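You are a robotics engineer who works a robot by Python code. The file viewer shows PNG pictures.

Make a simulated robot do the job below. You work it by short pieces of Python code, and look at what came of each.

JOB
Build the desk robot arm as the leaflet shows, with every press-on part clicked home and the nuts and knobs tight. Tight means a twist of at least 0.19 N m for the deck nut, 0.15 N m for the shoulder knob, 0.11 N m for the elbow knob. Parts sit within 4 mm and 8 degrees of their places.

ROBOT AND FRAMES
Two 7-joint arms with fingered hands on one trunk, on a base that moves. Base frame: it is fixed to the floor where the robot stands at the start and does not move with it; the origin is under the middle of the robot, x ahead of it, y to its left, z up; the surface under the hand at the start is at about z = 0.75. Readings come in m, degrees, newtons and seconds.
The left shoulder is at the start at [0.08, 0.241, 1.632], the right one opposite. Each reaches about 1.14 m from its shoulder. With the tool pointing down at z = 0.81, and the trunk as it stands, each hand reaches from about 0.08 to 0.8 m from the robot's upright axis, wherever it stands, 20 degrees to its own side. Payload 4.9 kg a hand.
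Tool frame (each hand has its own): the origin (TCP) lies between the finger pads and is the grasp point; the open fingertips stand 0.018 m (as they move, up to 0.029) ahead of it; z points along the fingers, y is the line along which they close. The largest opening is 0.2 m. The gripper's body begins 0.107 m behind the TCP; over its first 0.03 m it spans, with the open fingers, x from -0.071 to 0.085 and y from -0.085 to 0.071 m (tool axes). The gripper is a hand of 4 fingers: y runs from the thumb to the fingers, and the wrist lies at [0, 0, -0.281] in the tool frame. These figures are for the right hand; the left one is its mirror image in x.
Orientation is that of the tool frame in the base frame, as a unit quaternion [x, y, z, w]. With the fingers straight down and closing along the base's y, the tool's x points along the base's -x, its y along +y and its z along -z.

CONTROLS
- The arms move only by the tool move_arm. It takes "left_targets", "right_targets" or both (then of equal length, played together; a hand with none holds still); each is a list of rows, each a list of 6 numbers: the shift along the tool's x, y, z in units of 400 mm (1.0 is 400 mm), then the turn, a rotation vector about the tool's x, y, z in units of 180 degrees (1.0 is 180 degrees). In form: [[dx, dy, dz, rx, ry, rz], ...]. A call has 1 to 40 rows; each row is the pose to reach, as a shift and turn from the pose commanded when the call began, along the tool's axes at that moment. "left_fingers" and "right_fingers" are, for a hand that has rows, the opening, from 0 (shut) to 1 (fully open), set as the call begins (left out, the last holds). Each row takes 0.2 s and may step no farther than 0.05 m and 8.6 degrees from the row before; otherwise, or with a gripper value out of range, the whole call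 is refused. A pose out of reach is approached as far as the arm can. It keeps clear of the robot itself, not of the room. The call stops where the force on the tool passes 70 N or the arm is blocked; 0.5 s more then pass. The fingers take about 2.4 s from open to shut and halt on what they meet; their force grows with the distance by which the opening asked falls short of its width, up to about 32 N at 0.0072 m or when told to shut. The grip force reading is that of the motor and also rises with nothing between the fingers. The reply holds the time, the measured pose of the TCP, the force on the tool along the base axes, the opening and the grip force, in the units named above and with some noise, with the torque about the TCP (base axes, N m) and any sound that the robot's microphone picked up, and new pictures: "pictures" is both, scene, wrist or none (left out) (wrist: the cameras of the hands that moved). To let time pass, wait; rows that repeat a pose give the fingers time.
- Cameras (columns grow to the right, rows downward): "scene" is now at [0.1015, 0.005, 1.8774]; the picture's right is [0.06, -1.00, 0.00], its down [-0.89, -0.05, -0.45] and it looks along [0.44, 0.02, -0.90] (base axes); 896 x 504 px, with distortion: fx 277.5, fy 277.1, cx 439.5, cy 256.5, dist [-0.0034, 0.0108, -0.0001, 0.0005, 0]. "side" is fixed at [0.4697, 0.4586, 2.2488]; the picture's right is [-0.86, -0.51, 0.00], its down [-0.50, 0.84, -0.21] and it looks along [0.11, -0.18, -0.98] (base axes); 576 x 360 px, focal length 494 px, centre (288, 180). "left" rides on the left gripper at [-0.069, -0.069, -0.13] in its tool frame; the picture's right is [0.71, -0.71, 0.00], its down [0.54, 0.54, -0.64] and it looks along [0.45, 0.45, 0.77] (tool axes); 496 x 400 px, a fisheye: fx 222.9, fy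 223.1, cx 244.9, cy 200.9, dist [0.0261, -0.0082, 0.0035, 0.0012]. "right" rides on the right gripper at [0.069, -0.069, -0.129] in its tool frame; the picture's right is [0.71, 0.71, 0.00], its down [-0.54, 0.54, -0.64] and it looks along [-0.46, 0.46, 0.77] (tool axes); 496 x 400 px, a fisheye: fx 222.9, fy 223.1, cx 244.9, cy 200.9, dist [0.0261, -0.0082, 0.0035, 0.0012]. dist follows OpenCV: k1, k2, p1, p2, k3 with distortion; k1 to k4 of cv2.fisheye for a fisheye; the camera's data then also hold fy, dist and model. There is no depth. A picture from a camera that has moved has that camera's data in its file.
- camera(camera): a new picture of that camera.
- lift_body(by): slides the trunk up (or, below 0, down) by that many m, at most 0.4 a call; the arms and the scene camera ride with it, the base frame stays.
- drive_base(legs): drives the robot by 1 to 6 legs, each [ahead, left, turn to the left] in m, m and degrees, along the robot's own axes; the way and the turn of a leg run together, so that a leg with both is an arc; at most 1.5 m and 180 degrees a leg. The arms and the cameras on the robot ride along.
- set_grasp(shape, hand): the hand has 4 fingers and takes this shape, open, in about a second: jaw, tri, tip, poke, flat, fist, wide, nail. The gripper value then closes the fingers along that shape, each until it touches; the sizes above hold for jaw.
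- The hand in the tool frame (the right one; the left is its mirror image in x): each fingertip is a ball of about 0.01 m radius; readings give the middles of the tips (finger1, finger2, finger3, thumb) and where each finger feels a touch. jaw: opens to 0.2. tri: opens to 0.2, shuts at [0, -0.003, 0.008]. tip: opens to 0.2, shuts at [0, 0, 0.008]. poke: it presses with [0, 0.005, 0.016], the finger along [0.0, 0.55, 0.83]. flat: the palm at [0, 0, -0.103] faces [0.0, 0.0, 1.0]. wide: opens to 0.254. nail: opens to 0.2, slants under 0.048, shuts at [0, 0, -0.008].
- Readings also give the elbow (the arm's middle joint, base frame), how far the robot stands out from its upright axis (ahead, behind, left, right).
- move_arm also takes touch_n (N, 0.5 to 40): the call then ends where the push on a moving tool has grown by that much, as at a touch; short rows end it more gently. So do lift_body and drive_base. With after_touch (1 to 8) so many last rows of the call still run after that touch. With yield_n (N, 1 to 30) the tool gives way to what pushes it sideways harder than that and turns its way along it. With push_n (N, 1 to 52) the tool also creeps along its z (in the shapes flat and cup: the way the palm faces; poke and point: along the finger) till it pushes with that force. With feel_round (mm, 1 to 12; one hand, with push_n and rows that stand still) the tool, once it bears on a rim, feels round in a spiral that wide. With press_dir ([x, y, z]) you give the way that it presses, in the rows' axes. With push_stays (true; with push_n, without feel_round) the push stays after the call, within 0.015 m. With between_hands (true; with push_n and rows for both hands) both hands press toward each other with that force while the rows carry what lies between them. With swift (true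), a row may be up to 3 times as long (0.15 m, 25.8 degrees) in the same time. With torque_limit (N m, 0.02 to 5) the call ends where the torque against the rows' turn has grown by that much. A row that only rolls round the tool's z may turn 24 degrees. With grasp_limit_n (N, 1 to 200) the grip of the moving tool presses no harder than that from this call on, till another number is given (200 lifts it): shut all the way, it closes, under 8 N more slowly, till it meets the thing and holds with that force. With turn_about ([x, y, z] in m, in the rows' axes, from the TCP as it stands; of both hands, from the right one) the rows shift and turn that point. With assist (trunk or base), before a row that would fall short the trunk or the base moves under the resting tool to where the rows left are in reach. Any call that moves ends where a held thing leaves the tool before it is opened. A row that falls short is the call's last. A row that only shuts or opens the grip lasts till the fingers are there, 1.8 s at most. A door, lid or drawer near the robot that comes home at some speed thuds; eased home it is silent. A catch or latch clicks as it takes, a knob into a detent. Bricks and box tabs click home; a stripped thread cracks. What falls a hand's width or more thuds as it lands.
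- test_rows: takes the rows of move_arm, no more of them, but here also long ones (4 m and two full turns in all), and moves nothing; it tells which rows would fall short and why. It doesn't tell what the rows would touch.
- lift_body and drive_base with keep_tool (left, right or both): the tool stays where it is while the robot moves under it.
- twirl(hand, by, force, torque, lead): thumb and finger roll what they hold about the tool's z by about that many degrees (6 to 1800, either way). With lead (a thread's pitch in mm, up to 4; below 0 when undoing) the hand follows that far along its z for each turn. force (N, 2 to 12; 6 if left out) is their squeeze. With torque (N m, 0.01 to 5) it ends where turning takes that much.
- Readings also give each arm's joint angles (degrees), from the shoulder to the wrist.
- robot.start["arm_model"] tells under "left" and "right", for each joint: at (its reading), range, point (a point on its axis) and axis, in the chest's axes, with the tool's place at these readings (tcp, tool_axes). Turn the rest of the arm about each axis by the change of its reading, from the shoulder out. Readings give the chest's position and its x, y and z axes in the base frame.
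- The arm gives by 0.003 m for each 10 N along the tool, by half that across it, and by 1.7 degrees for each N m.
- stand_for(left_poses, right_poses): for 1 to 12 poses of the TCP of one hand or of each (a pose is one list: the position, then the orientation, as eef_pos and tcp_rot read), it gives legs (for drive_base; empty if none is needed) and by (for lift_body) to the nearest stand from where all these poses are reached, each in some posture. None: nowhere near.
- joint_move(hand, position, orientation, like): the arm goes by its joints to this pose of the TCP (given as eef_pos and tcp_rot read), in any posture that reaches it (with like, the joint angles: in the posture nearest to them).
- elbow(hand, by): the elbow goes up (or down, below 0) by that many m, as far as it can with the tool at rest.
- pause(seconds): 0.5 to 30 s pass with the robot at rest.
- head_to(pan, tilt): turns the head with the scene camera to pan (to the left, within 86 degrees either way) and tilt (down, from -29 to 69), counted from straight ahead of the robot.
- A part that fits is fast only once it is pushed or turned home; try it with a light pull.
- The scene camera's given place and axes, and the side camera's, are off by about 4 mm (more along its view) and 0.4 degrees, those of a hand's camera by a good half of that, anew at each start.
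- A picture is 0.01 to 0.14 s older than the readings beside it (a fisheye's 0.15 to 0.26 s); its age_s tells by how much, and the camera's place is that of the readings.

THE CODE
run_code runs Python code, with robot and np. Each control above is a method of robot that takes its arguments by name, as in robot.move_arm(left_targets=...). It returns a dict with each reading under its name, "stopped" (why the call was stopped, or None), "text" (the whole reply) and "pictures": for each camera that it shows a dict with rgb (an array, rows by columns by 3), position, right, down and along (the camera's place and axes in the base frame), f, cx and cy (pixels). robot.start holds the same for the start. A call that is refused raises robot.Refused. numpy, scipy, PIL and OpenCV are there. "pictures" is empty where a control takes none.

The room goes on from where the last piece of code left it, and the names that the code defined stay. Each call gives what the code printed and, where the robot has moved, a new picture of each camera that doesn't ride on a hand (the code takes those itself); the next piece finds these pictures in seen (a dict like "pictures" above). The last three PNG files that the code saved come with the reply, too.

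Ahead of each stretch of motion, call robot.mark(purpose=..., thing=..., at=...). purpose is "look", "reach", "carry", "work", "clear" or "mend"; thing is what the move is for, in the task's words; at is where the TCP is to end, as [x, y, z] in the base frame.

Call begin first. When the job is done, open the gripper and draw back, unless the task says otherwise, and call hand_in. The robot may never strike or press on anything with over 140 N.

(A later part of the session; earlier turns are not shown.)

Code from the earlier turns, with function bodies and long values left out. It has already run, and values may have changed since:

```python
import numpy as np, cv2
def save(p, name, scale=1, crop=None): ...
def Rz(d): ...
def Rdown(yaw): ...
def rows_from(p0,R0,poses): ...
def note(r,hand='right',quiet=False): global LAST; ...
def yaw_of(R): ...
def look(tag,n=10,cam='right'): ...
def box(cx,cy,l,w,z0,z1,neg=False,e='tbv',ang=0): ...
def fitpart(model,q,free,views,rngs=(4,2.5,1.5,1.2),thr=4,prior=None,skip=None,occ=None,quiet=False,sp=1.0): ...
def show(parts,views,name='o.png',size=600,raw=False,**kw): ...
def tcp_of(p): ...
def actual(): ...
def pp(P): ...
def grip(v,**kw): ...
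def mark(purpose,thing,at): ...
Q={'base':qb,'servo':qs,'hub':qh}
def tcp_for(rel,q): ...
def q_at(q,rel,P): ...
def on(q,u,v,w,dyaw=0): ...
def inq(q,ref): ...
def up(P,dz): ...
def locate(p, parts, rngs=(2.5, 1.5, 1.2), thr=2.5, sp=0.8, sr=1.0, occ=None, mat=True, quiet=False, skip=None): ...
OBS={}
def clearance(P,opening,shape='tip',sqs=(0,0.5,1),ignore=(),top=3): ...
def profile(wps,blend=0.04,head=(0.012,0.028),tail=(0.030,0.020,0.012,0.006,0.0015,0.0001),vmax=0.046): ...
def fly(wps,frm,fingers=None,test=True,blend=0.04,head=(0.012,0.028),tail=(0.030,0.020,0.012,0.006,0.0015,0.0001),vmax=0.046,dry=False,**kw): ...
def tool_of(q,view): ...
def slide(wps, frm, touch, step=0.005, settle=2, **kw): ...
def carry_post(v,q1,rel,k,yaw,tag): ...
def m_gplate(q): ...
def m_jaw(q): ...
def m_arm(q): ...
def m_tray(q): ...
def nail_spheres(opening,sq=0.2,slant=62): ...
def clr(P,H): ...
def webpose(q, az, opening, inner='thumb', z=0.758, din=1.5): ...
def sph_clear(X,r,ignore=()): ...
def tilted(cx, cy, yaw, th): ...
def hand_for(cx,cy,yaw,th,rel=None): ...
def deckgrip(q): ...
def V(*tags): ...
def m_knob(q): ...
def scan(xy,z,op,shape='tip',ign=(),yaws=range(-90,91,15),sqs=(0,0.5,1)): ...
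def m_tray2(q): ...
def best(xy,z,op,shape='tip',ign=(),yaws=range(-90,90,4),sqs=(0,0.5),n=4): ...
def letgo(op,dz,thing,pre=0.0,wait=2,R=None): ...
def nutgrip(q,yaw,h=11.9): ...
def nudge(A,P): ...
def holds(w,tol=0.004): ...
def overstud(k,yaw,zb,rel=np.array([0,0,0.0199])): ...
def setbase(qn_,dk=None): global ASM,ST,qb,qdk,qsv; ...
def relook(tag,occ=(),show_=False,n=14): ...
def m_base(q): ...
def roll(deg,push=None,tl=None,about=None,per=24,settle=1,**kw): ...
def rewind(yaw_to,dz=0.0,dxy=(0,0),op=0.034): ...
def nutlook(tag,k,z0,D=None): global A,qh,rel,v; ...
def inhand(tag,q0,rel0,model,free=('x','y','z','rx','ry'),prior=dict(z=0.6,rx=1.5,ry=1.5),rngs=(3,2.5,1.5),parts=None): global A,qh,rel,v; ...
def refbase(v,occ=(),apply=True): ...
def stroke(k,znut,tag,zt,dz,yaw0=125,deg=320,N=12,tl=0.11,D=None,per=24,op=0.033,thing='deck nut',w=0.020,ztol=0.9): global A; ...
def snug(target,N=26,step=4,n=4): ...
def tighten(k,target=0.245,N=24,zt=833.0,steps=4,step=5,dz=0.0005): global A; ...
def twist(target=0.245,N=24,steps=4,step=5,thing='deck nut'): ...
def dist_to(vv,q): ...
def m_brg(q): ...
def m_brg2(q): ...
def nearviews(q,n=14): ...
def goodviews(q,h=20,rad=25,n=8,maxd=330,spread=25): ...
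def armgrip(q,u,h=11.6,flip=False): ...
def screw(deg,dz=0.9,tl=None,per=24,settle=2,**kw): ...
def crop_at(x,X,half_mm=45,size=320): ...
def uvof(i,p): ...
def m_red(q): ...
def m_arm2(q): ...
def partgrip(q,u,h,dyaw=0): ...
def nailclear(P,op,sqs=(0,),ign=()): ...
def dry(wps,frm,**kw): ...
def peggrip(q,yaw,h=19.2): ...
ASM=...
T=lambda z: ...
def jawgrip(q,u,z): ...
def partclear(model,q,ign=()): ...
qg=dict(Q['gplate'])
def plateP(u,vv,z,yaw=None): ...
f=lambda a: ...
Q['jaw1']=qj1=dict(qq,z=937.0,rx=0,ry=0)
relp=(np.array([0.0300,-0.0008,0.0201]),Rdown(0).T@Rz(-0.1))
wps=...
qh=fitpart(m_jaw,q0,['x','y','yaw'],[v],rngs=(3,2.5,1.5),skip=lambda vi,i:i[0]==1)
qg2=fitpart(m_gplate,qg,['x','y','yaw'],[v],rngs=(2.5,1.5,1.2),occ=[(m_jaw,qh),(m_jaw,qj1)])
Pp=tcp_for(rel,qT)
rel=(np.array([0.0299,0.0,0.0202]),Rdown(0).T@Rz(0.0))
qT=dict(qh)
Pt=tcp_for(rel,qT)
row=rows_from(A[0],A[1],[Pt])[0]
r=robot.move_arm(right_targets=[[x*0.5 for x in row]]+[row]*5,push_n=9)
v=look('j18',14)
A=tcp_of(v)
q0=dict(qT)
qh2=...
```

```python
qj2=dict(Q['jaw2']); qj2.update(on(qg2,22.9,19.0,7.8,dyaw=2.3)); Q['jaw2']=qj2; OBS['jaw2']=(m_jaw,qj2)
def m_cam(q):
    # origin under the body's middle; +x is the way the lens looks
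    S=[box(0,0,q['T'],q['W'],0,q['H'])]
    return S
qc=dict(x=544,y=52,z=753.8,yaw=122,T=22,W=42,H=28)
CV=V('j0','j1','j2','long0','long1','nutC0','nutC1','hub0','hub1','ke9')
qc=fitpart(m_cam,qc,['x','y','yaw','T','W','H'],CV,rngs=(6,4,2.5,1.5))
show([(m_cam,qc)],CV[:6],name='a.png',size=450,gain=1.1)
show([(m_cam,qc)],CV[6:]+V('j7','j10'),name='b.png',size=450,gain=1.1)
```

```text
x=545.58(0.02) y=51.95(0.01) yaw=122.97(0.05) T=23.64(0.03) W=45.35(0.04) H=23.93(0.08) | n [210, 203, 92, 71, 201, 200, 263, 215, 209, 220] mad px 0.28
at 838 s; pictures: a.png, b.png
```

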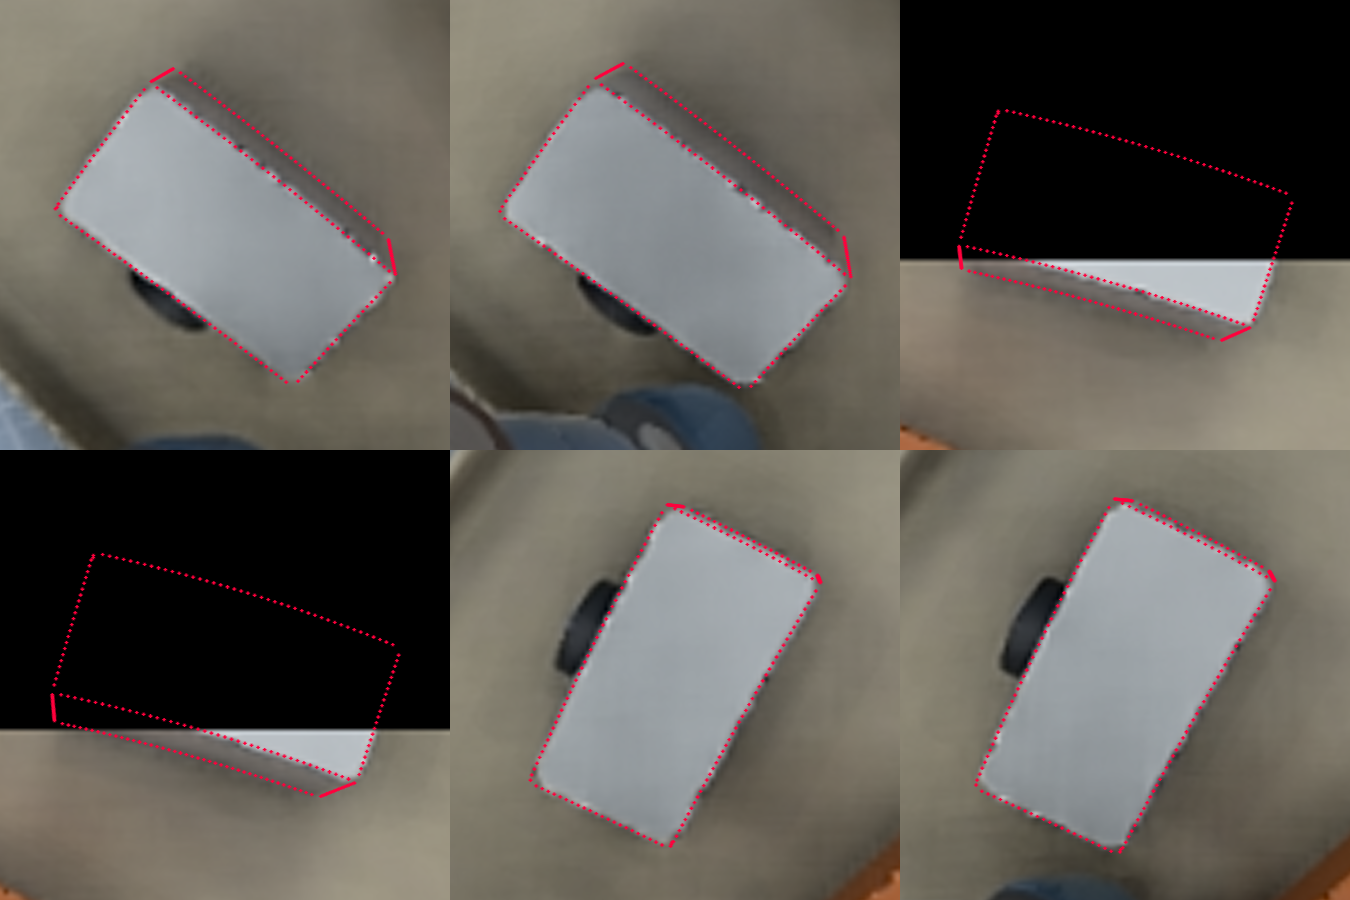

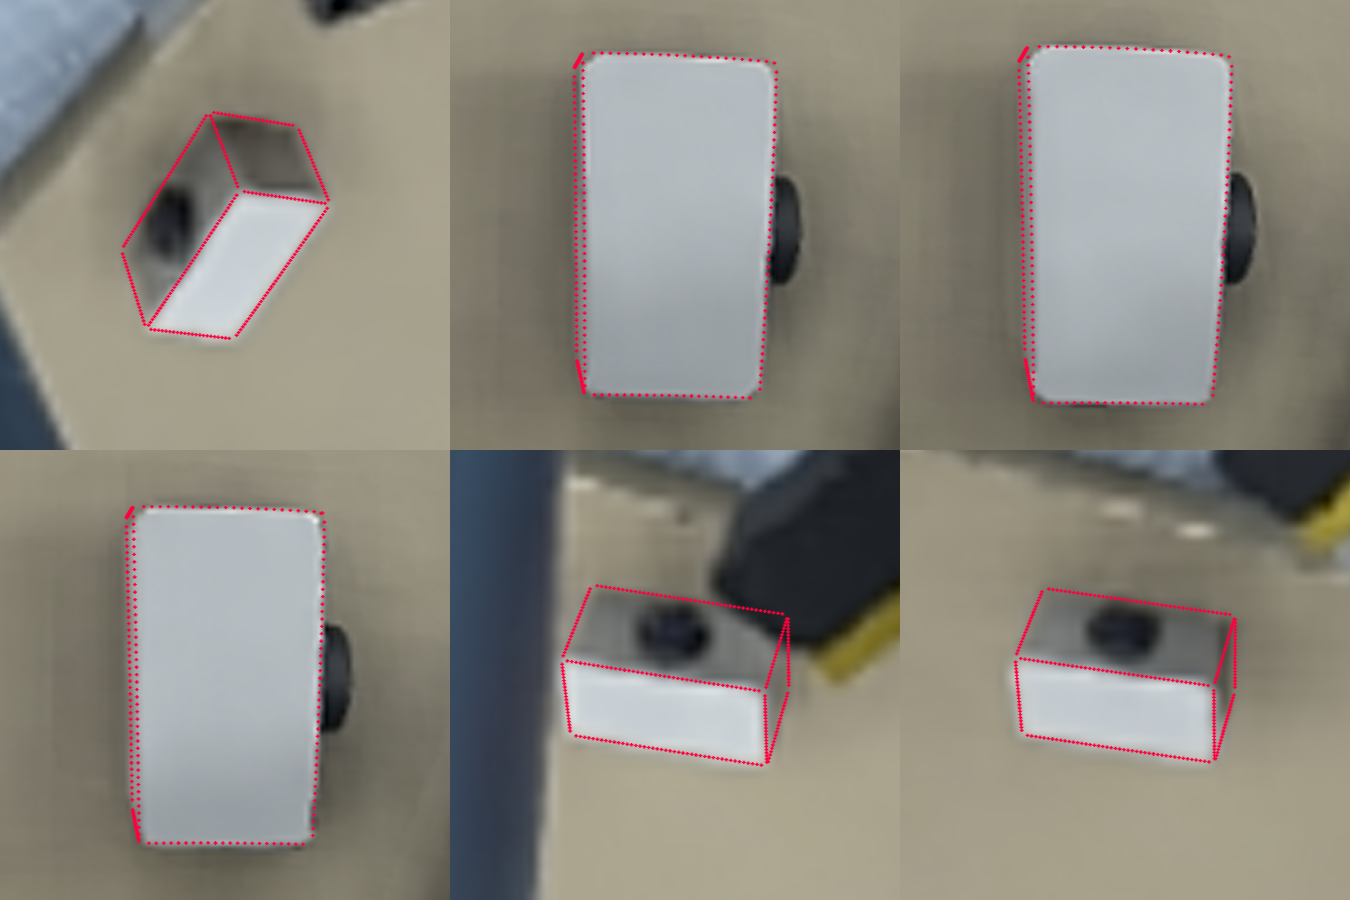

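```python
Q['cam']=qc
def m_cam(q): return [box(0,0,q['T'],q['W'],0,q['H'])]
def m_camL(q): return [box(0,0,q['T'],q['W'],0,q['H']),box(q['T']/2+3,0,6,14,5,19,e='')]
OBS['cam']=(m_camL,qc)
Ac=actual(); mark('clear','jaw',up(Ac,0.035)[0])
rows=[[0,0,-d/0.4,0,0,0] for d in (0.002,0.0025,0.007,0.017,0.030,0.038)]
r=robot.move_arm(right_targets=rows,right_fingers=0.07); note(r); print(r['right_fingertips'])
v=look('j19',14); locate(v,ASM,occ=[(m_jaw,qj2)]); A=tcp_of(v); print(pp(A))
for k in (qj1,qj2):
    qq=fitpart(m_jaw,k,['x','y','z','yaw'],[v],rngs=(3,2.5,1.5),prior={'z':1.0}); print(inq(qq,qg2))
show([(m_jaw,qj1),(m_jaw,qj2),(m_gplate,qg2)],[v],name='a.png',size=900,draw=False)
```

```text
t 840.1 stop: None pos [0.5305 0.2924 0.9889] yaw -91.30 tilt 0.11 F [-0.6, -0.4, 0.3] M [0.01, 0.0, 0.0] open 0.0137 grip 0.0
    right joints allow a turn about the tool's z of : [80.0, -260.0]
[[0.1447, 0.0004, -0.0129], [0.0001, 0.0167, 0.009], [-0.1463, -0.001, -0.0125], [0.0001, -0.0165, 0.0079]]
locate j19 [ 1.35 -0.09  1.18  1.02  0.85  1.03] sd [0.09 0.09 0.09 0.29 0.23 0.19] n [603, 570, 153, 151, 27, 197, 152, 303, 68, 199, 93, 428, 295] 611
pos [531.0494 291.7248 988.7061] yaw -91.37 z axis deg [-0.0533 -0.0667]
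None
x=494.41(0.09) y=323.30(0.12) z=936.44(0.33) yaw=265.09(0.09) | n [328] mad px 0.31
[ 22.9232 -18.5426   7.2433  -3.4203]
x=532.69(0.23) y=322.04(0.15) z=935.36(0.57) yaw=269.86(0.13) | n [205] mad px 0.22
[23.1881 19.7567  6.1566  1.3521]
at 840 s; pictures: scene, side, a.png
```

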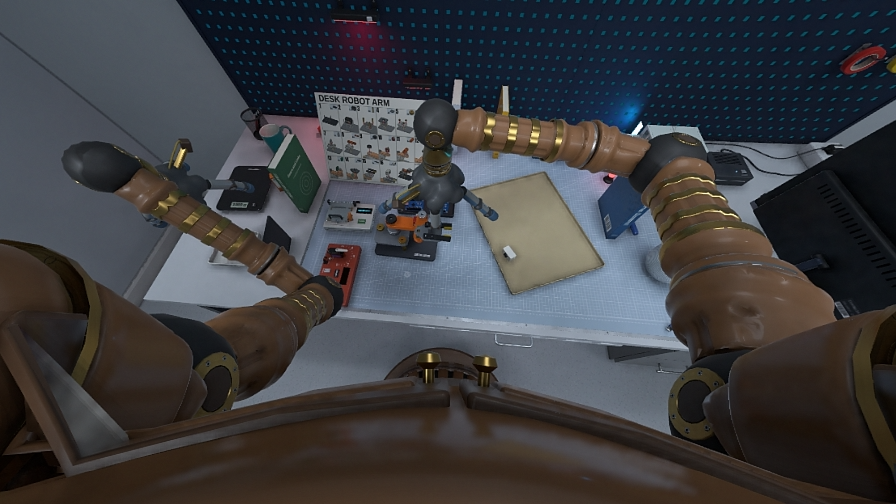

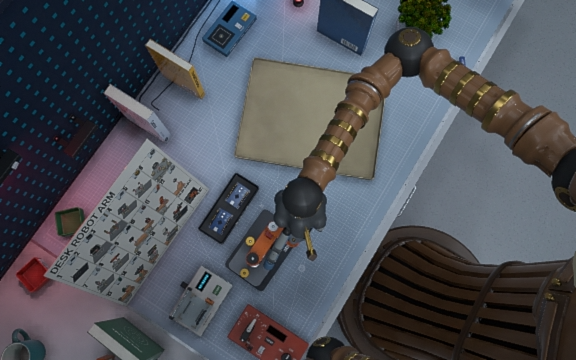

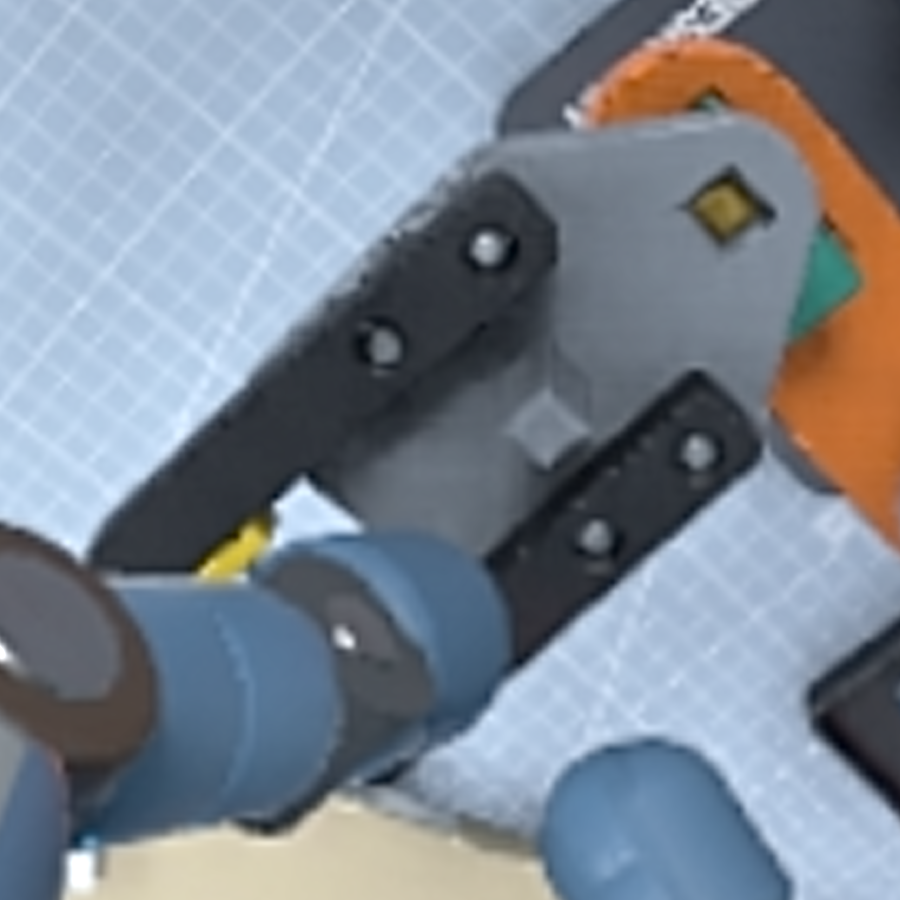

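```python
VV=V('gp6','j3','j7','j10','j16','j19')
names=['base','deck','n1','n2','n3','knobS','knobE','long','red','short','green','gplate','jaw1']
print([(m.__name__,round(q['x']),round(q['y']),round(q['yaw'],1)) for m,q in ASM])
FQ={}
for i,(m,q) in enumerate(ASM):
    if m.__name__ in ('m_knob','m_nut'): continue
    oc=[x for j,x in enumerate(ASM) if j!=i]
    vv=VV if m is not m_jaw else V('j10','j16','j19')
    print(m.__name__,end=' '); FQ[i]=fitpart(m,q,['x','y','yaw'],vv,rngs=(2.5,1.5,1.2),occ=oc+[(m_jaw,qj2)])
```

```text
[('m_base', 586, 443, 85.9), ('m_deck', 586, 442, 85.9), ('m_knob', 589, 489, 85.9), ('m_knob', 544, 410, 85.9), ('m_knob', 622, 404, 0), ('m_knob', 585, 442, 0), ('m_knob', 580, 342, 0), ('m_arm', 585, 442, -93.2), ('m_red', 580, 351, -92.9), ('m_arm', 579, 342, 177.0), ('m_servo', 522, 345, 177.0), ('m_gplate', 514, 346, 268.2), ('m_jaw', 495, 323, 265.0)]
m_base x=585.47(0.02) y=442.68(0.03) yaw=85.92(0.02) | n [459, 580, 589, 547, 514, 581] mad px 0.19
m_deck x=585.55(0.02) y=441.97(0.03) yaw=86.01(0.04) | n [188, 475, 515, 539, 484, 556] mad px 0.17
m_arm x=585.51(0.03) y=442.89(0.04) yaw=-93.72(0.04) | n [222, 197, 326, 322, 258, 304] mad px 0.18
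m_red x=579.99(0.07) y=352.13(0.04) yaw=-93.70(0.25) | n [124, 60, 100, 103, 68, 72] mad px 0.18
m_arm x=579.35(0.03) y=342.31(0.03) yaw=176.95(0.04) | n [296, 192, 281, 282, 199, 200] mad px 0.29
m_servo x=522.09(0.05) y=345.88(0.03) yaw=175.44(0.14) | n [70, 73, 81, 81, 96, 96] mad px 0.24
m_gplate x=513.45(0.03) y=345.77(0.02) yaw=268.51(0.05) | n [370, 313, 244, 416, 392, 415] mad px 0.31
m_jaw x=494.71(0.03) y=323.39(0.05) yaw=264.72(0.04) | n [349, 258, 301] mad px 0.22
at 840 s; pictures: none, as the robot has not moved
```

```python
qg=dict(qg2); qg.update(x=513.45,y=345.77,yaw=268.5); Q['gplate']=qg; OBS['gplate']=(m_gplate,qg)
qj1.update(x=494.7,y=323.4,yaw=264.75); qj2.update(on(qg,22.9,19.2,7.8,dyaw=1.9))
S=plateP(80,-0.4,949.8)
wps=[plateP(78,0,986),S]
poses=profile([A]+wps,blend=0.012,head=(0.008,0.014),tail=(0.012,0.006,0.002,0.0005,0.0001),vmax=0.018)
print(len(poses),[clearance(P,0.066 if i>2 else 0.03,sqs=(0,),top=1)[0] for i,P in enumerate(poses)])
mark('reach','jaws',S[0])
r=robot.move_arm(right_targets=rows_from(A[0],A[1],poses),right_fingers=0.33); note(r); print(r['right_fingertips'])
v=look('j20',14); locate(v,ASM+[(m_jaw,qj2)]); A=tcp_of(v); print(pp(A)); tq=lambda A:inq(dict(x=A[0][0]*1e3,y=A[0][1]*1e3,z=A[0][2]*1e3,yaw=yaw_of(A[1])),qg); print(tq(A))
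for k in (qj1,qj2):
    qq=fitpart(m_jaw,k,['x','y','yaw'],[v],rngs=(3,2.5,1.5)); print(inq(qq,qg))
show([(m_jaw,qj1),(m_jaw,qj2),(m_gplate,qg)],[v],name='a.png',size=900,draw=False)
```

```text
9 [('jaw1', (23.7, 4)), ('jaw1', (22.5, 4)), ('jaw1', (16.0, 4)), ('jaw1', (8.8, 4)), ('jaw1', (4.8, 4)), ('jaw1', (4.6, 4)), ('jaw1', (4.6, 4)), ('jaw1', (4.6, 4)), ('jaw1', (4.6, 4))]
t 842.0 stop: None pos [0.5116 0.2667 0.9509] yaw -91.30 tilt 0.11 F [0.9, 0.4, -0.1] M [0.02, -0.03, 0.0] open 0.0661 grip 0.2
    right joints allow a turn about the tool's z of : [90.0, -270.0]
[[0.1454, -0.0006, -0.0126], [0.0001, 0.0421, 0.0084], [-0.143, 0.0008, -0.0105], [0.0, -0.043, 0.0077]]
locate j20 [ 1.3  -1.14  2.89  1.46 -0.75  0.83] sd [0.08 0.08 0.08 0.3  0.26 0.21] n [680, 490, 33, 150, 87, 117, 254, 61, 175, 54, 421, 354, 359] 378
pos [512.2853 266.0412 951.7225] yaw -91.36 z axis deg [-0.1534 -0.1715]
None
[79.732   0.9228 22.5225  0.1417]
x=494.91(0.04) y=323.76(0.04) yaw=264.56(0.05) | n [352] mad px 0.20
[ 22.4893 -17.9611   7.8     -3.9428]
x=532.21(0.05) y=322.70(0.06) yaw=269.72(0.06) | n [366] mad px 0.23
[22.5714 19.3582  7.8     1.2231]
at 842 s; pictures: scene, side, a.png
```

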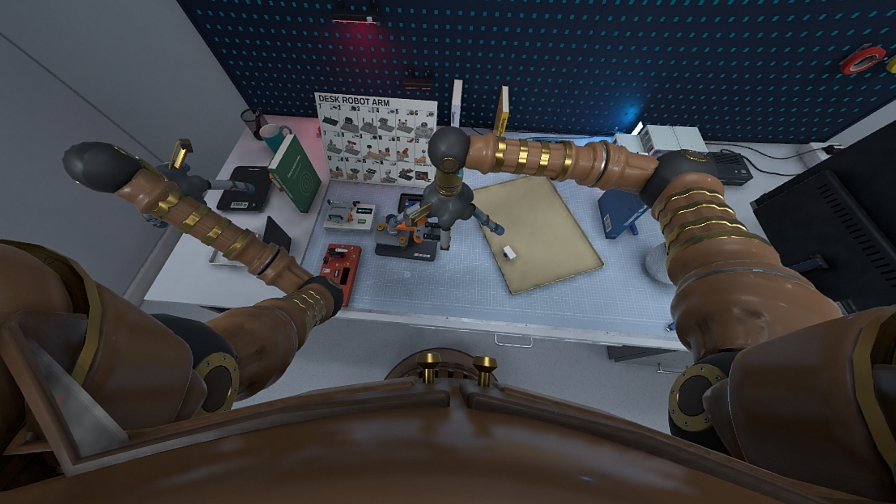

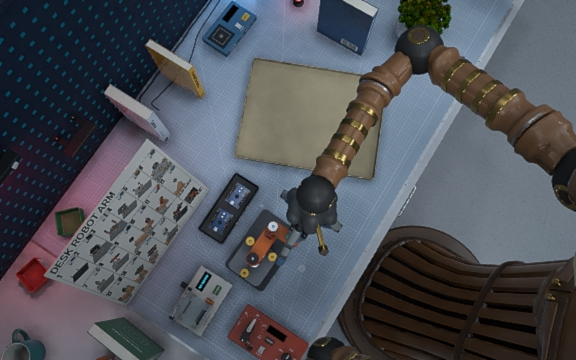

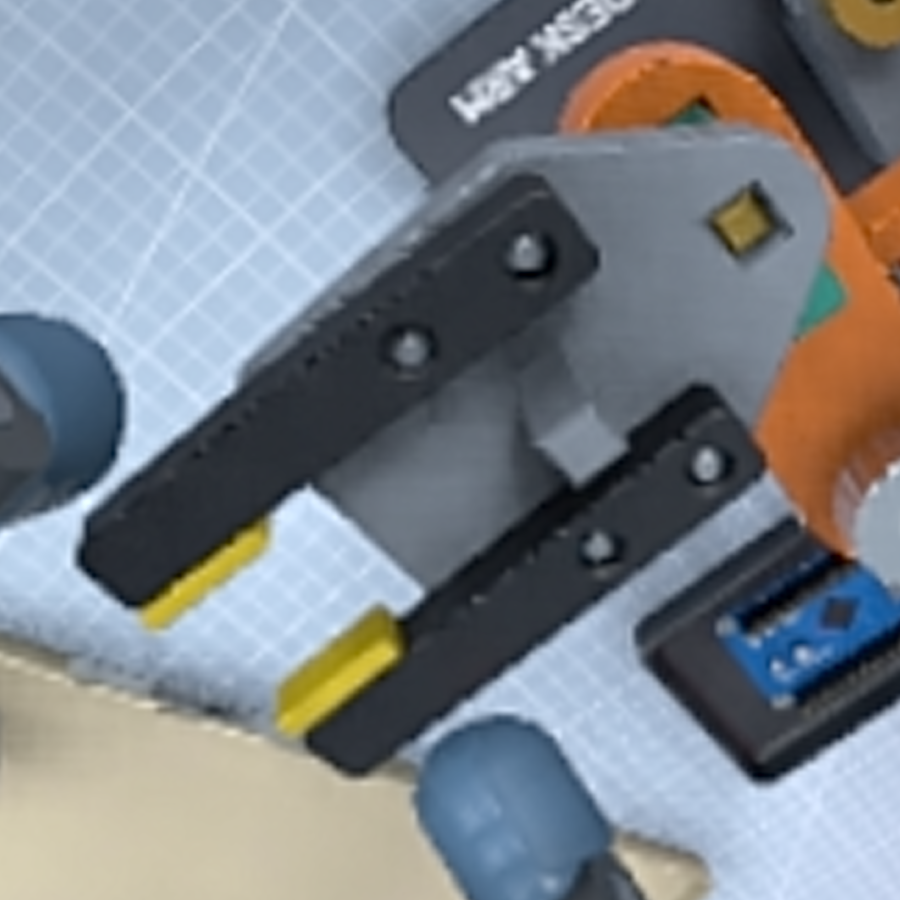

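```python
mark('work','jaws',S[0])
row=[0,-0.0012/0.4,0.001/0.4,0,0,0]
r=robot.move_arm(right_targets=[row]*4,right_fingers=0.0475/0.2,grasp_limit_n=5); note(r); print(r['right_fingertips'])
v=look('j21',14); locate(v,ASM[:-1],occ=[(m_jaw,qj1),(m_jaw,qj2)]); A=tcp_of(v); print(tq(A))
JQ=[]
for k,vv in ((qj1,-19.06),(qj2,19.06)):
    k0=dict(k); k0.update(on(qg,22.8,vv,7.8))
    qq=fitpart(m_jaw,k0,['x','y','yaw'],[v],rngs=(4,3,2.5,1.5)); print(inq(qq,qg)); JQ.append(qq)
show([(m_jaw,JQ[0]),(m_jaw,JQ[1])],[v],name='a.png',size=900)
```

```text
t 843.3 stop: None pos [0.5106 0.2645 0.9494] yaw -91.30 tilt 0.11 F [-0.4, -0.8, -0.8] M [0.01, 0.0, -0.01] open 0.0482 grip 0.1
    left_mean force : [0.12, 0.05, 0.24]
    right_mean force : [0.21, -0.17, 0.06]
    right joints allow a turn about the tool's z of : [90.0, -270.0]
[[0.1426, 0.0006, -0.0112], [0.0008, 0.0334, 0.007], [-0.1452, 0.0006, -0.0121], [0.0, -0.033, 0.0079]]
locate j21 [ 1.38  0.32 -0.14  1.31 -0.51  0.62] sd [0.09 0.09 0.08 0.31 0.24 0.19] n [703, 485, 21, 152, 45, 112, 229, 63, 172, 53, 424] 474
[80.0697 -0.358  20.5953  0.1342]
x=493.73(0.04) y=323.91(0.05) yaw=269.42(0.06) | n [328] mad px 0.24
[ 22.3727 -19.1398   7.8      0.9156]
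x=532.64(0.05) y=322.48(0.04) yaw=264.59(0.07) | n [348] mad px 0.25
[22.7779 19.7905  7.8    -3.9123]
at 843 s; pictures: scene, side, a.png
```

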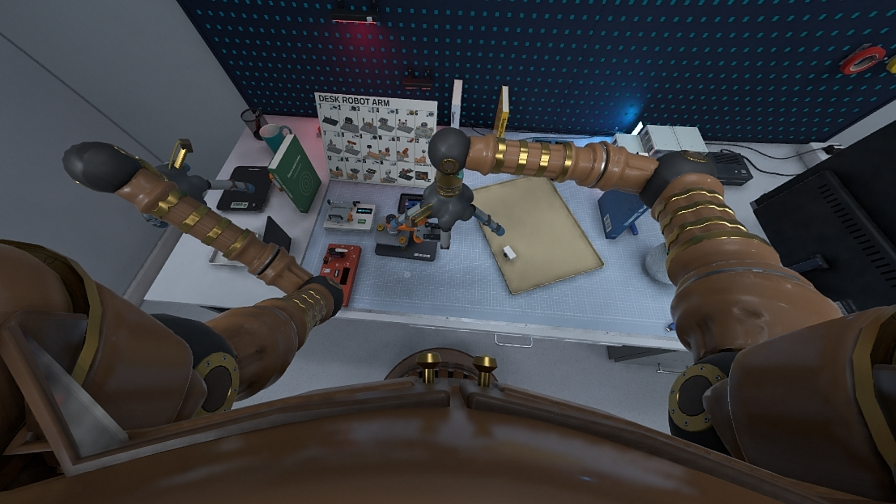

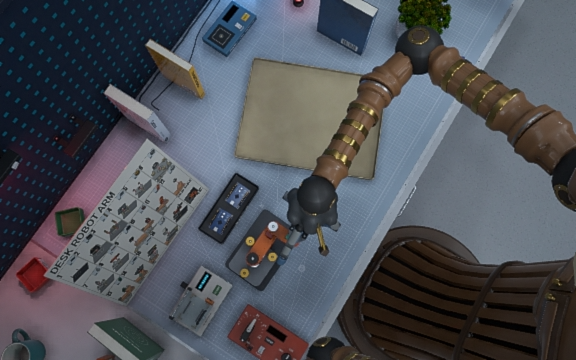

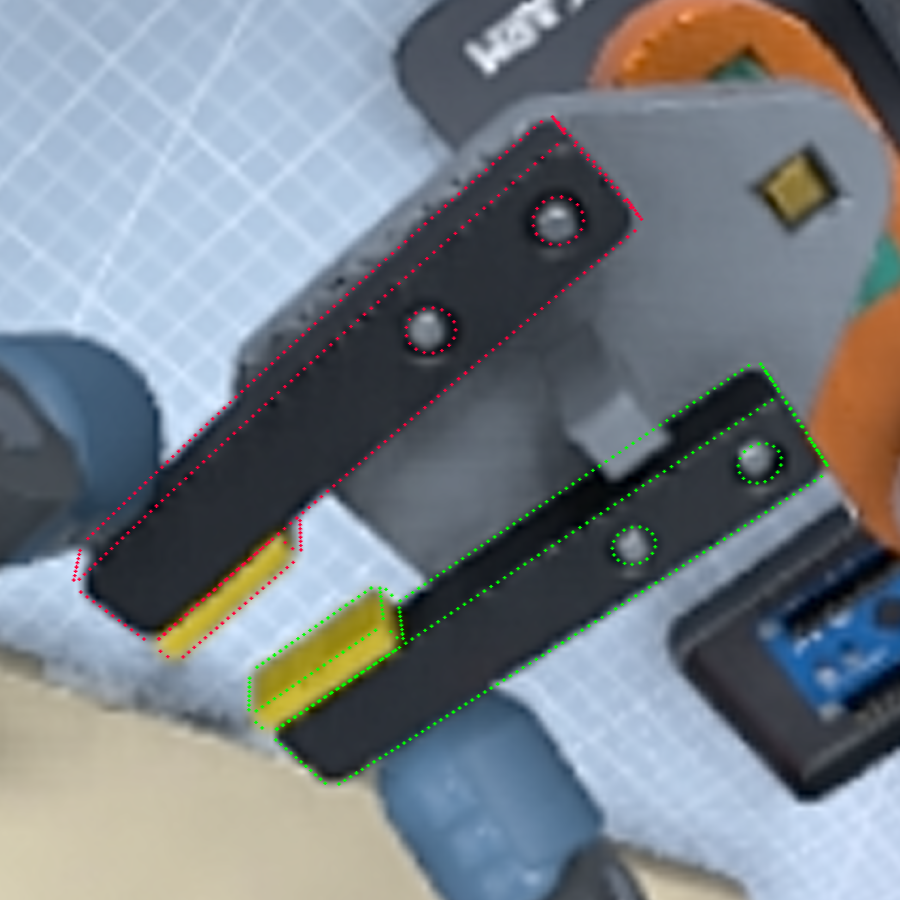

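```python
qj1,qj2=JQ; Q['jaw1'],Q['jaw2']=qj1,qj2; OBS['jaw1']=(m_jaw,qj1); OBS['jaw2']=(m_jaw,qj2)
ASM[:]=[x for x in ASM if x[0] not in (m_jaw,m_gplate)]+[(m_gplate,qg),(m_jaw,qj1),(m_jaw,qj2)]
def camgrip(q,h=14.0): return (np.array([q['x'],q['y'],q['z']+h+8])/1e3,Rdown(q['yaw']-180))
G=camgrip(qc); print(pp(G),clearance(G,0.060,sqs=(0,),top=3),clearance(G,0.042,sqs=(0.5,1),ignore=('cam',),top=3))
wps=[up(A,0.045),(np.array([0.540,0.085,0.995]),Rdown(-64)),(G[0]+[0,0,0.10],Rdown(-57.5)),up(G,0.024)]
poses=fly(wps,A,dry=True,blend=0.035,head=(0.002,0.010,0.022,0.034))
print([clearance(P,0.060,sqs=(0,),top=1)[0] for P in poses])
```

```text
pos [545.5838  51.9541 775.8   ] yaw -57.03 z axis deg [0. 0.]
None [('cam', (6.8, 2)), ('tray', (26.1, 2)), ('jaw1', (136.4, 1))] [('tray', (27.9, 2)), ('jaw1', (142.7, 1)), ('jaw2', (143.6, 1))]
16 every row is in reach
right fingertips at the last pose, as now bent (base frame): [[0.466, 0.174, 0.81], [0.571, 0.072, 0.792], [0.622, -0.068, 0.81], [0.517, 0.036, 0.79]]
[('jaw1', (5.3, 4)), ('jaw1', (7.0, 4)), ('jaw1', (22.6, 4)), ('jaw1', (36.1, 4)), ('gplate', (45.7, 1)), ('jaw1', (51.1, 1)), ('jaw1', (51.9, 1)), ('jaw1', (47.2, 1)), ('jaw1', (57.7, 1)), ('cam', (74.4, 4)), ('cam', (45.7, 2)), ('cam', (27.3, 2)), ('cam', (17.2, 2)), ('cam', (12.9, 2)), ('cam', (11.9, 2)), ('cam', (11.8, 2))]
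at 843 s; pictures: scene, side
```

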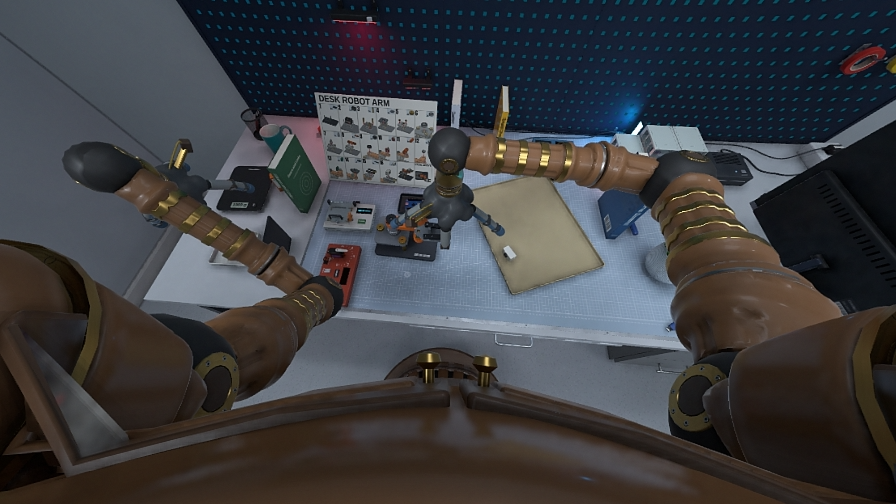

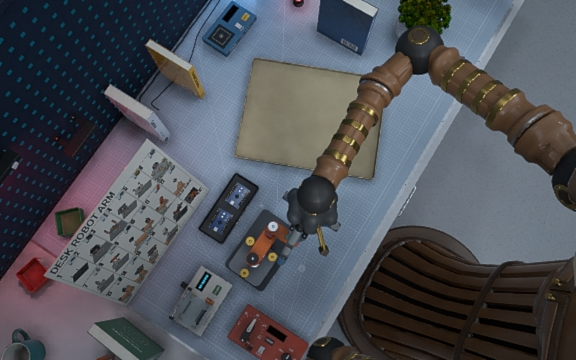

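```python
mark('reach','camera',G[0])
fly(wps,A,fingers=0.30,blend=0.035,head=(0.002,0.010,0.022,0.034))
v=look('c0',12); locate(v,[],occ=None); A=tcp_of(v); print(pp(A))
qc2=fitpart(m_cam,qc,['x','y','yaw'],[v],rngs=(3,2.5,1.5)); tool_of(qc2,v)
show([(m_cam,qc2)],[v],name='a.png',size=700,gain=1.1)
save(np.clip(v['rgb']*1.3,0,255),'b.png',2)
```

```text
t 847.5 stop: None pos [0.5436 0.0539 0.7985] yaw -57.39 tilt 0.23 F [-0.4, 0.5, 0.0] M [0.02, 0.0, -0.02] open 0.0605 grip 0.0
    right joints allow a turn about the tool's z of : [180.0, -220.0]
locate c0 [-0.03 -1.2   0.4   0.1  -0.51  0.69] sd [0.14 0.13 0.08 0.63 0.44 0.23] n [] 259
pos [544.4413  53.351  798.2019] yaw -57.45 z axis deg [0.1737 0.2394]
None
x=545.65(0.06) y=51.63(0.05) yaw=122.78(0.17) | n [218] mad px 0.20
in hand mm [-2.187  -0.1163 44.3978] axis [0.1083 0.2752] yaw rel -179.77
at 848 s; pictures: scene, side, a.png, b.png
```

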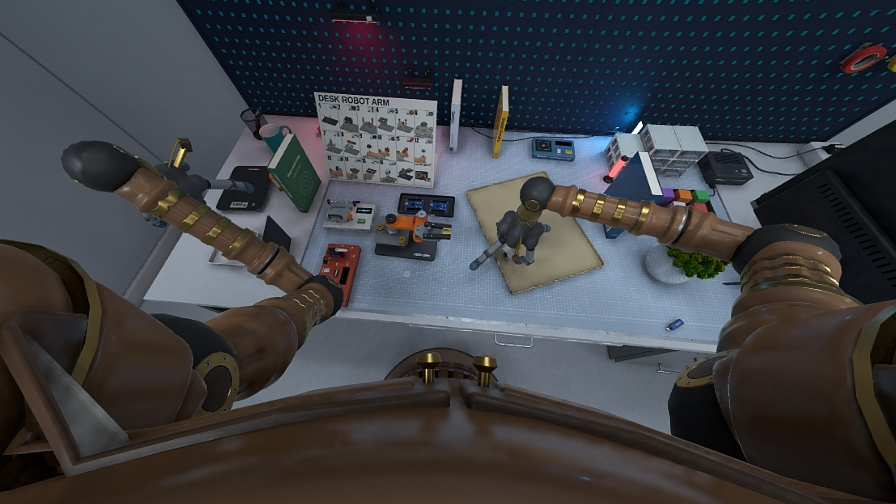

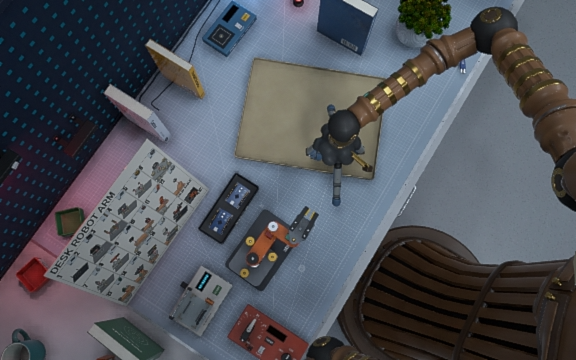

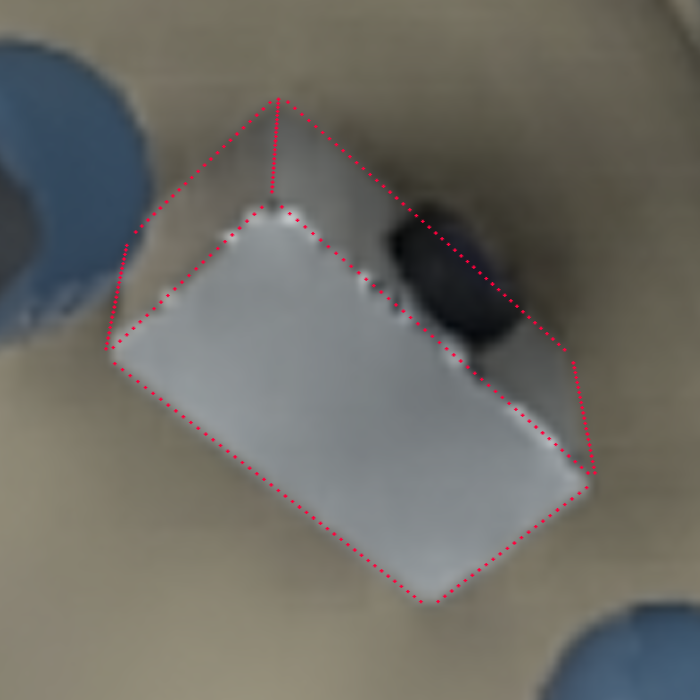

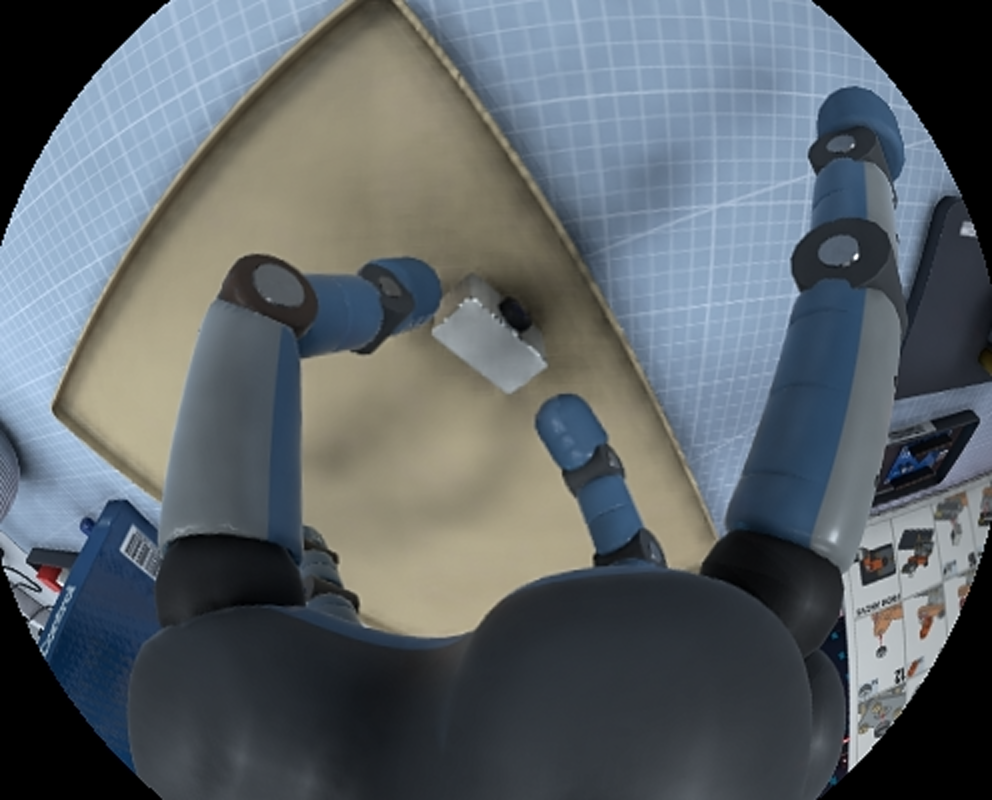

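```python
G=camgrip(qc2,13.5); mark('reach','camera',G[0])
slide([up(G,0.010),G],A,3.0)
v=look('c1',12); locate(v,[],occ=None); A=tcp_of(v); print(pp(A))
qc3=fitpart(m_cam,qc2,['x','y','yaw'],[v],rngs=(3,2.5,1.5)); relc=tool_of(qc3,v)
show([(m_cam,qc3)],[v],name='a.png',size=700,gain=1.1)
qT=dict(qc3); qT.update(on(qg,31.7,0,7.8+9.2)); Pp=tcp_for((np.array([0,0,0.0215]),Rdown(0).T@Rz(180)),qT); print(pp(Pp))
wps=[(G[0]+[0,0,0.10],Rdown(-45)),(np.array([0.545,0.075,1.0]),Rdown(5)),(np.array([0.525,0.24,1.03]),Rdown(70)),(Pp[0]+[0,-0.002,0.05],Rdown(87.5)),up(Pp,0.016)]
poses=fly(wps,A,dry=True,blend=0.05)
print([clearance(P,0.042,sqs=(0.5,1),ignore=('cam',),top=1)[0] for P in poses])
print([partclear(m_camL if False else m_cam,q_at(qc3,relc,P),ign=('cam',)) for P in poses])
```

```text
t 849.5 stop: None pos [0.5454 0.052  0.7757] yaw -56.97 tilt 0.26 F [-1.5, 0.6, -1.1] M [0.03, -0.01, -0.01] open 0.0605 grip 0.0
    right joints allow a turn about the tool's z of : [190.0, -220.0]
locate c1 [ 0.23  0.05  2.18  0.07 -1.2   1.28] sd [0.14 0.14 0.1  0.71 0.55 0.27] n [] 162
pos [545.3022  51.5551 777.4485] yaw -56.93 z axis deg [0.0912 0.2288]
None
x=545.49(0.06) y=51.47(0.05) yaw=123.30(0.20) | n [242] mad px 0.35
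in hand mm [-0.2281  0.025  23.6482] axis [0.142  0.2013] yaw rel -179.78
pos [512.6202 314.0809 967.7   ] yaw 88.50 z axis deg [0. 0.]
None
25 every row is in reach
right fingertips at the last pose, as now bent (base frame): [[0.509, 0.169, 0.995], [0.473, 0.316, 0.973], [0.517, 0.459, 0.992], [0.553, 0.314, 0.973]]
[('tray', (31.4, 2)), ('tray', (46.7, 2)), ('tray', (83.3, 2)), ('tray', (110.9, 2)), ('jaw2', (126.9, 2)), ('jaw2', (119.2, 2)), ('jaw2', (116.4, 2)), ('jaw2', (118.7, 2)), ('jaw2', (123.7, 2)), ('jaw2', (122.2, 2)), ('jaw2', (112.3, 2)), ('jaw2', (100.5, 2)), ('jaw2', (88.4, 2)), ('jaw2', (78.5, 2)), ('jaw1', (70.5, 2)), ('jaw1', (65.4, 2)), ('jaw1', (63.7, 2)), ('jaw1', (62.1, 2)), ('gplate', (55.7, 2)), ('gplate', (49.7, 2)), ('gplate', (37.3, 2)), ('jaw2', (26.7, 4)), ('jaw2', (21.0, 4)), ('jaw1', (19.6, 2)), ('jaw1', (19.5, 2))]
[(30.0, 'tray'), (40.2, 'tray'), (76.7, 'tray'), (105.1, 'tray'), (124.0, 'tray'), (143.2, 'tray'), (161.6, 'jaw2'), (158.8, 'jaw2'), (156.2, 'jaw2'), (145.5, 'jaw2'), (127.1, 'jaw2'), (108.7, 'jaw2'), (92.0, 'jaw2'), (77.8, 'jaw2'), (66.5, 'jaw2'), (59.6, 'jaw2'), (57.8, 'jaw2'), (56.9, 'jaw1'), (44.8, 'gplate'), (38.5, 'gplate'), (24.7, 'gplate'), (14.4, 'gplate'), (10.2, 'gplate'), (9.3, 'gplate'), (9.3, 'gplate')]
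at 850 s; pictures: scene, side, a.png
```

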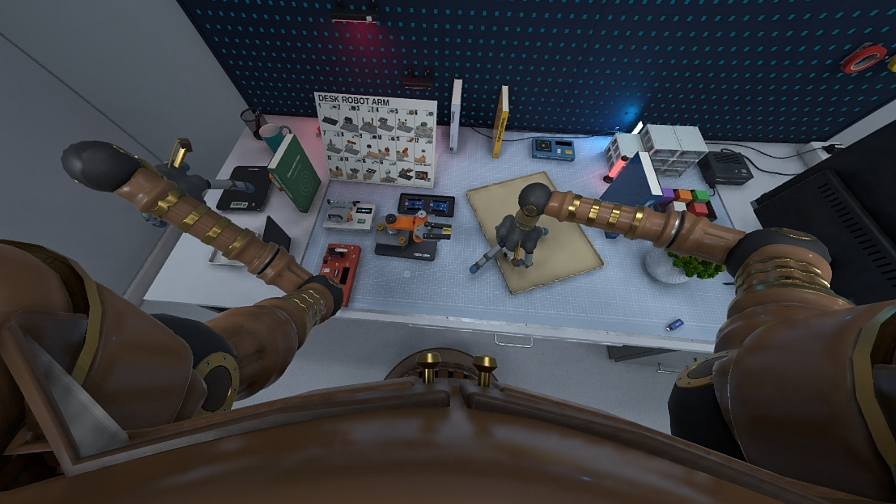

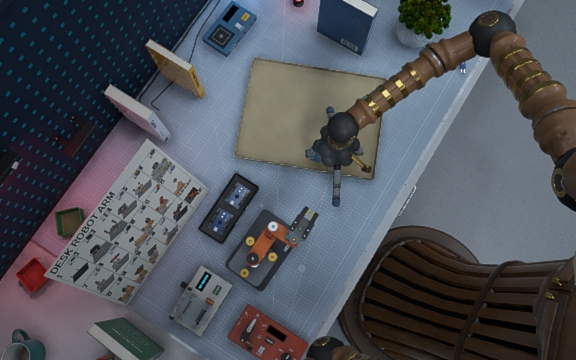

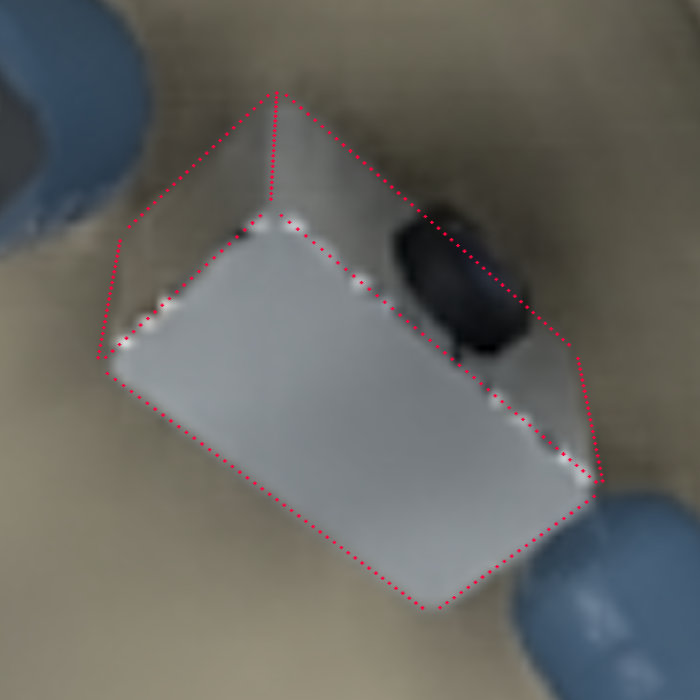

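```python
mark('reach','camera',A[0])
grip(0.0,grasp_limit_n=14)
holds(0.0435)
relc=(np.array([-0.0002,0,0.0225]),Rdown(0).T@Rz(180.1))
Pp=tcp_for(relc,qT)
wps=[(G[0]+[0,0,0.10],Rdown(-45)),(np.array([0.545,0.075,1.0]),Rdown(5)),(np.array([0.525,0.24,1.03]),Rdown(70)),(Pp[0]+[0,-0.002,0.05],Rdown(87.5)),up(Pp,0.017)]
mark('carry','camera',Pp[0])
A=actual()
fly(wps,A,blend=0.05,tail=(0.030,0.020,0.012,0.006,0.002,0.0005,0.0001))
OBS.pop('cam'); print(LAST['right_fingertips'])
v=look('c2',14); q0=q_at(qc3,relc,tcp_of(v)); locate(v,ASM,occ=[(m_camL,q0)]); A=tcp_of(v); print(pp(A))
q0=q_at(qc3,relc,A)
qh=fitpart(m_cam,q0,['x','y','z','yaw','rx','ry'],[v],rngs=(3,2.5,1.5),prior={'z':0.8,'rx':2,'ry':2}); rel=tool_of(qh,v)
qg2=fitpart(m_gplate,qg,['x','y','yaw'],[v],rngs=(2.5,1.5,1.2),occ=[(m_camL,qh),(m_jaw,qj1),(m_jaw,qj2)]); print(inq(qh,qg),inq(qh,qg2))
show([(m_cam,qh),(m_gplate,qg),(m_jaw,qj1),(m_jaw,qj2)],[v],name='a.png',size=900)
show([(m_cam,qh),(m_gplate,qg),(m_jaw,qj1),(m_jaw,qj2)],[v],name='b.png',size=900,draw=False)
```

```text
t 851.0 stop: None pos [0.5453 0.0518 0.7757] yaw -56.97 tilt 0.26 F [-0.1, 0.3, 1.0] M [-0.02, -0.01, -0.01] open 0.0427 grip 13.6
    left_mean force : [-0.07, 0.06, -0.2]
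    right_mean force : [-0.03, -0.21, 0.12]
    right_touch : [None, [-0.0001, 0.0231, 0.008], None, [-0.0007, -0.0234, 0.0082]]
    right joints allow a turn about the tool's z of : [190.0, -220.0]
   tips [[0.1348, -0.0004, -0.0035], [-0.0002, 0.0298, 0.0075], [-0.1316, 0.0005, -0.0021], [-0.0004, -0.0296, 0.0089]]
t 856.8 stop: None pos [0.5132 0.3153 0.9851] yaw 88.06 tilt 0.26 F [0.4, 0.3, 0.0] M [0.0, -0.02, -0.01] open 0.0427 grip 13.7
    right_touch : [None, [0.0001, 0.0237, 0.0078], None, [0.0008, -0.0234, 0.0075]]
    right joints allow a turn about the tool's z of : [260.0, -90.0]
[[0.1155, -0.0003, 0.0071], [-0.0002, 0.0298, 0.0075], [-0.1145, 0.0002, 0.0061], [-0.0004, -0.0296, 0.0089]]
locate c2 [ 0.81 -1.53  0.26  0.28  3.21  1.59] sd [0.11 0.11 0.08 0.37 0.27 0.21] n [619, 189, 11, 153, 66, 155, 236, 64, 162, 18, 178, 248, 291] 485
pos [513.8352 314.9533 985.7063] yaw 87.97 z axis deg [-0.2522 -0.3647]
None
x=513.26(0.28) y=314.68(0.18) z=965.99(0.30) yaw=-90.77(0.25) rx=-0.79(0.23) ry=1.97(0.50) | n [157] mad px 0.19
in hand mm [ 0.1618  0.4855 19.7165] axis [-0.4872 -1.7023] yaw rel -178.74
x=513.07(0.15) y=345.25(0.07) yaw=268.78(0.18) | n [169] mad px 0.21
[31.0811  0.6213 36.7935  0.7286] [30.5556  0.8354 36.7935  0.4481]
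at 857 s; pictures: scene, side, a.png, b.png
```

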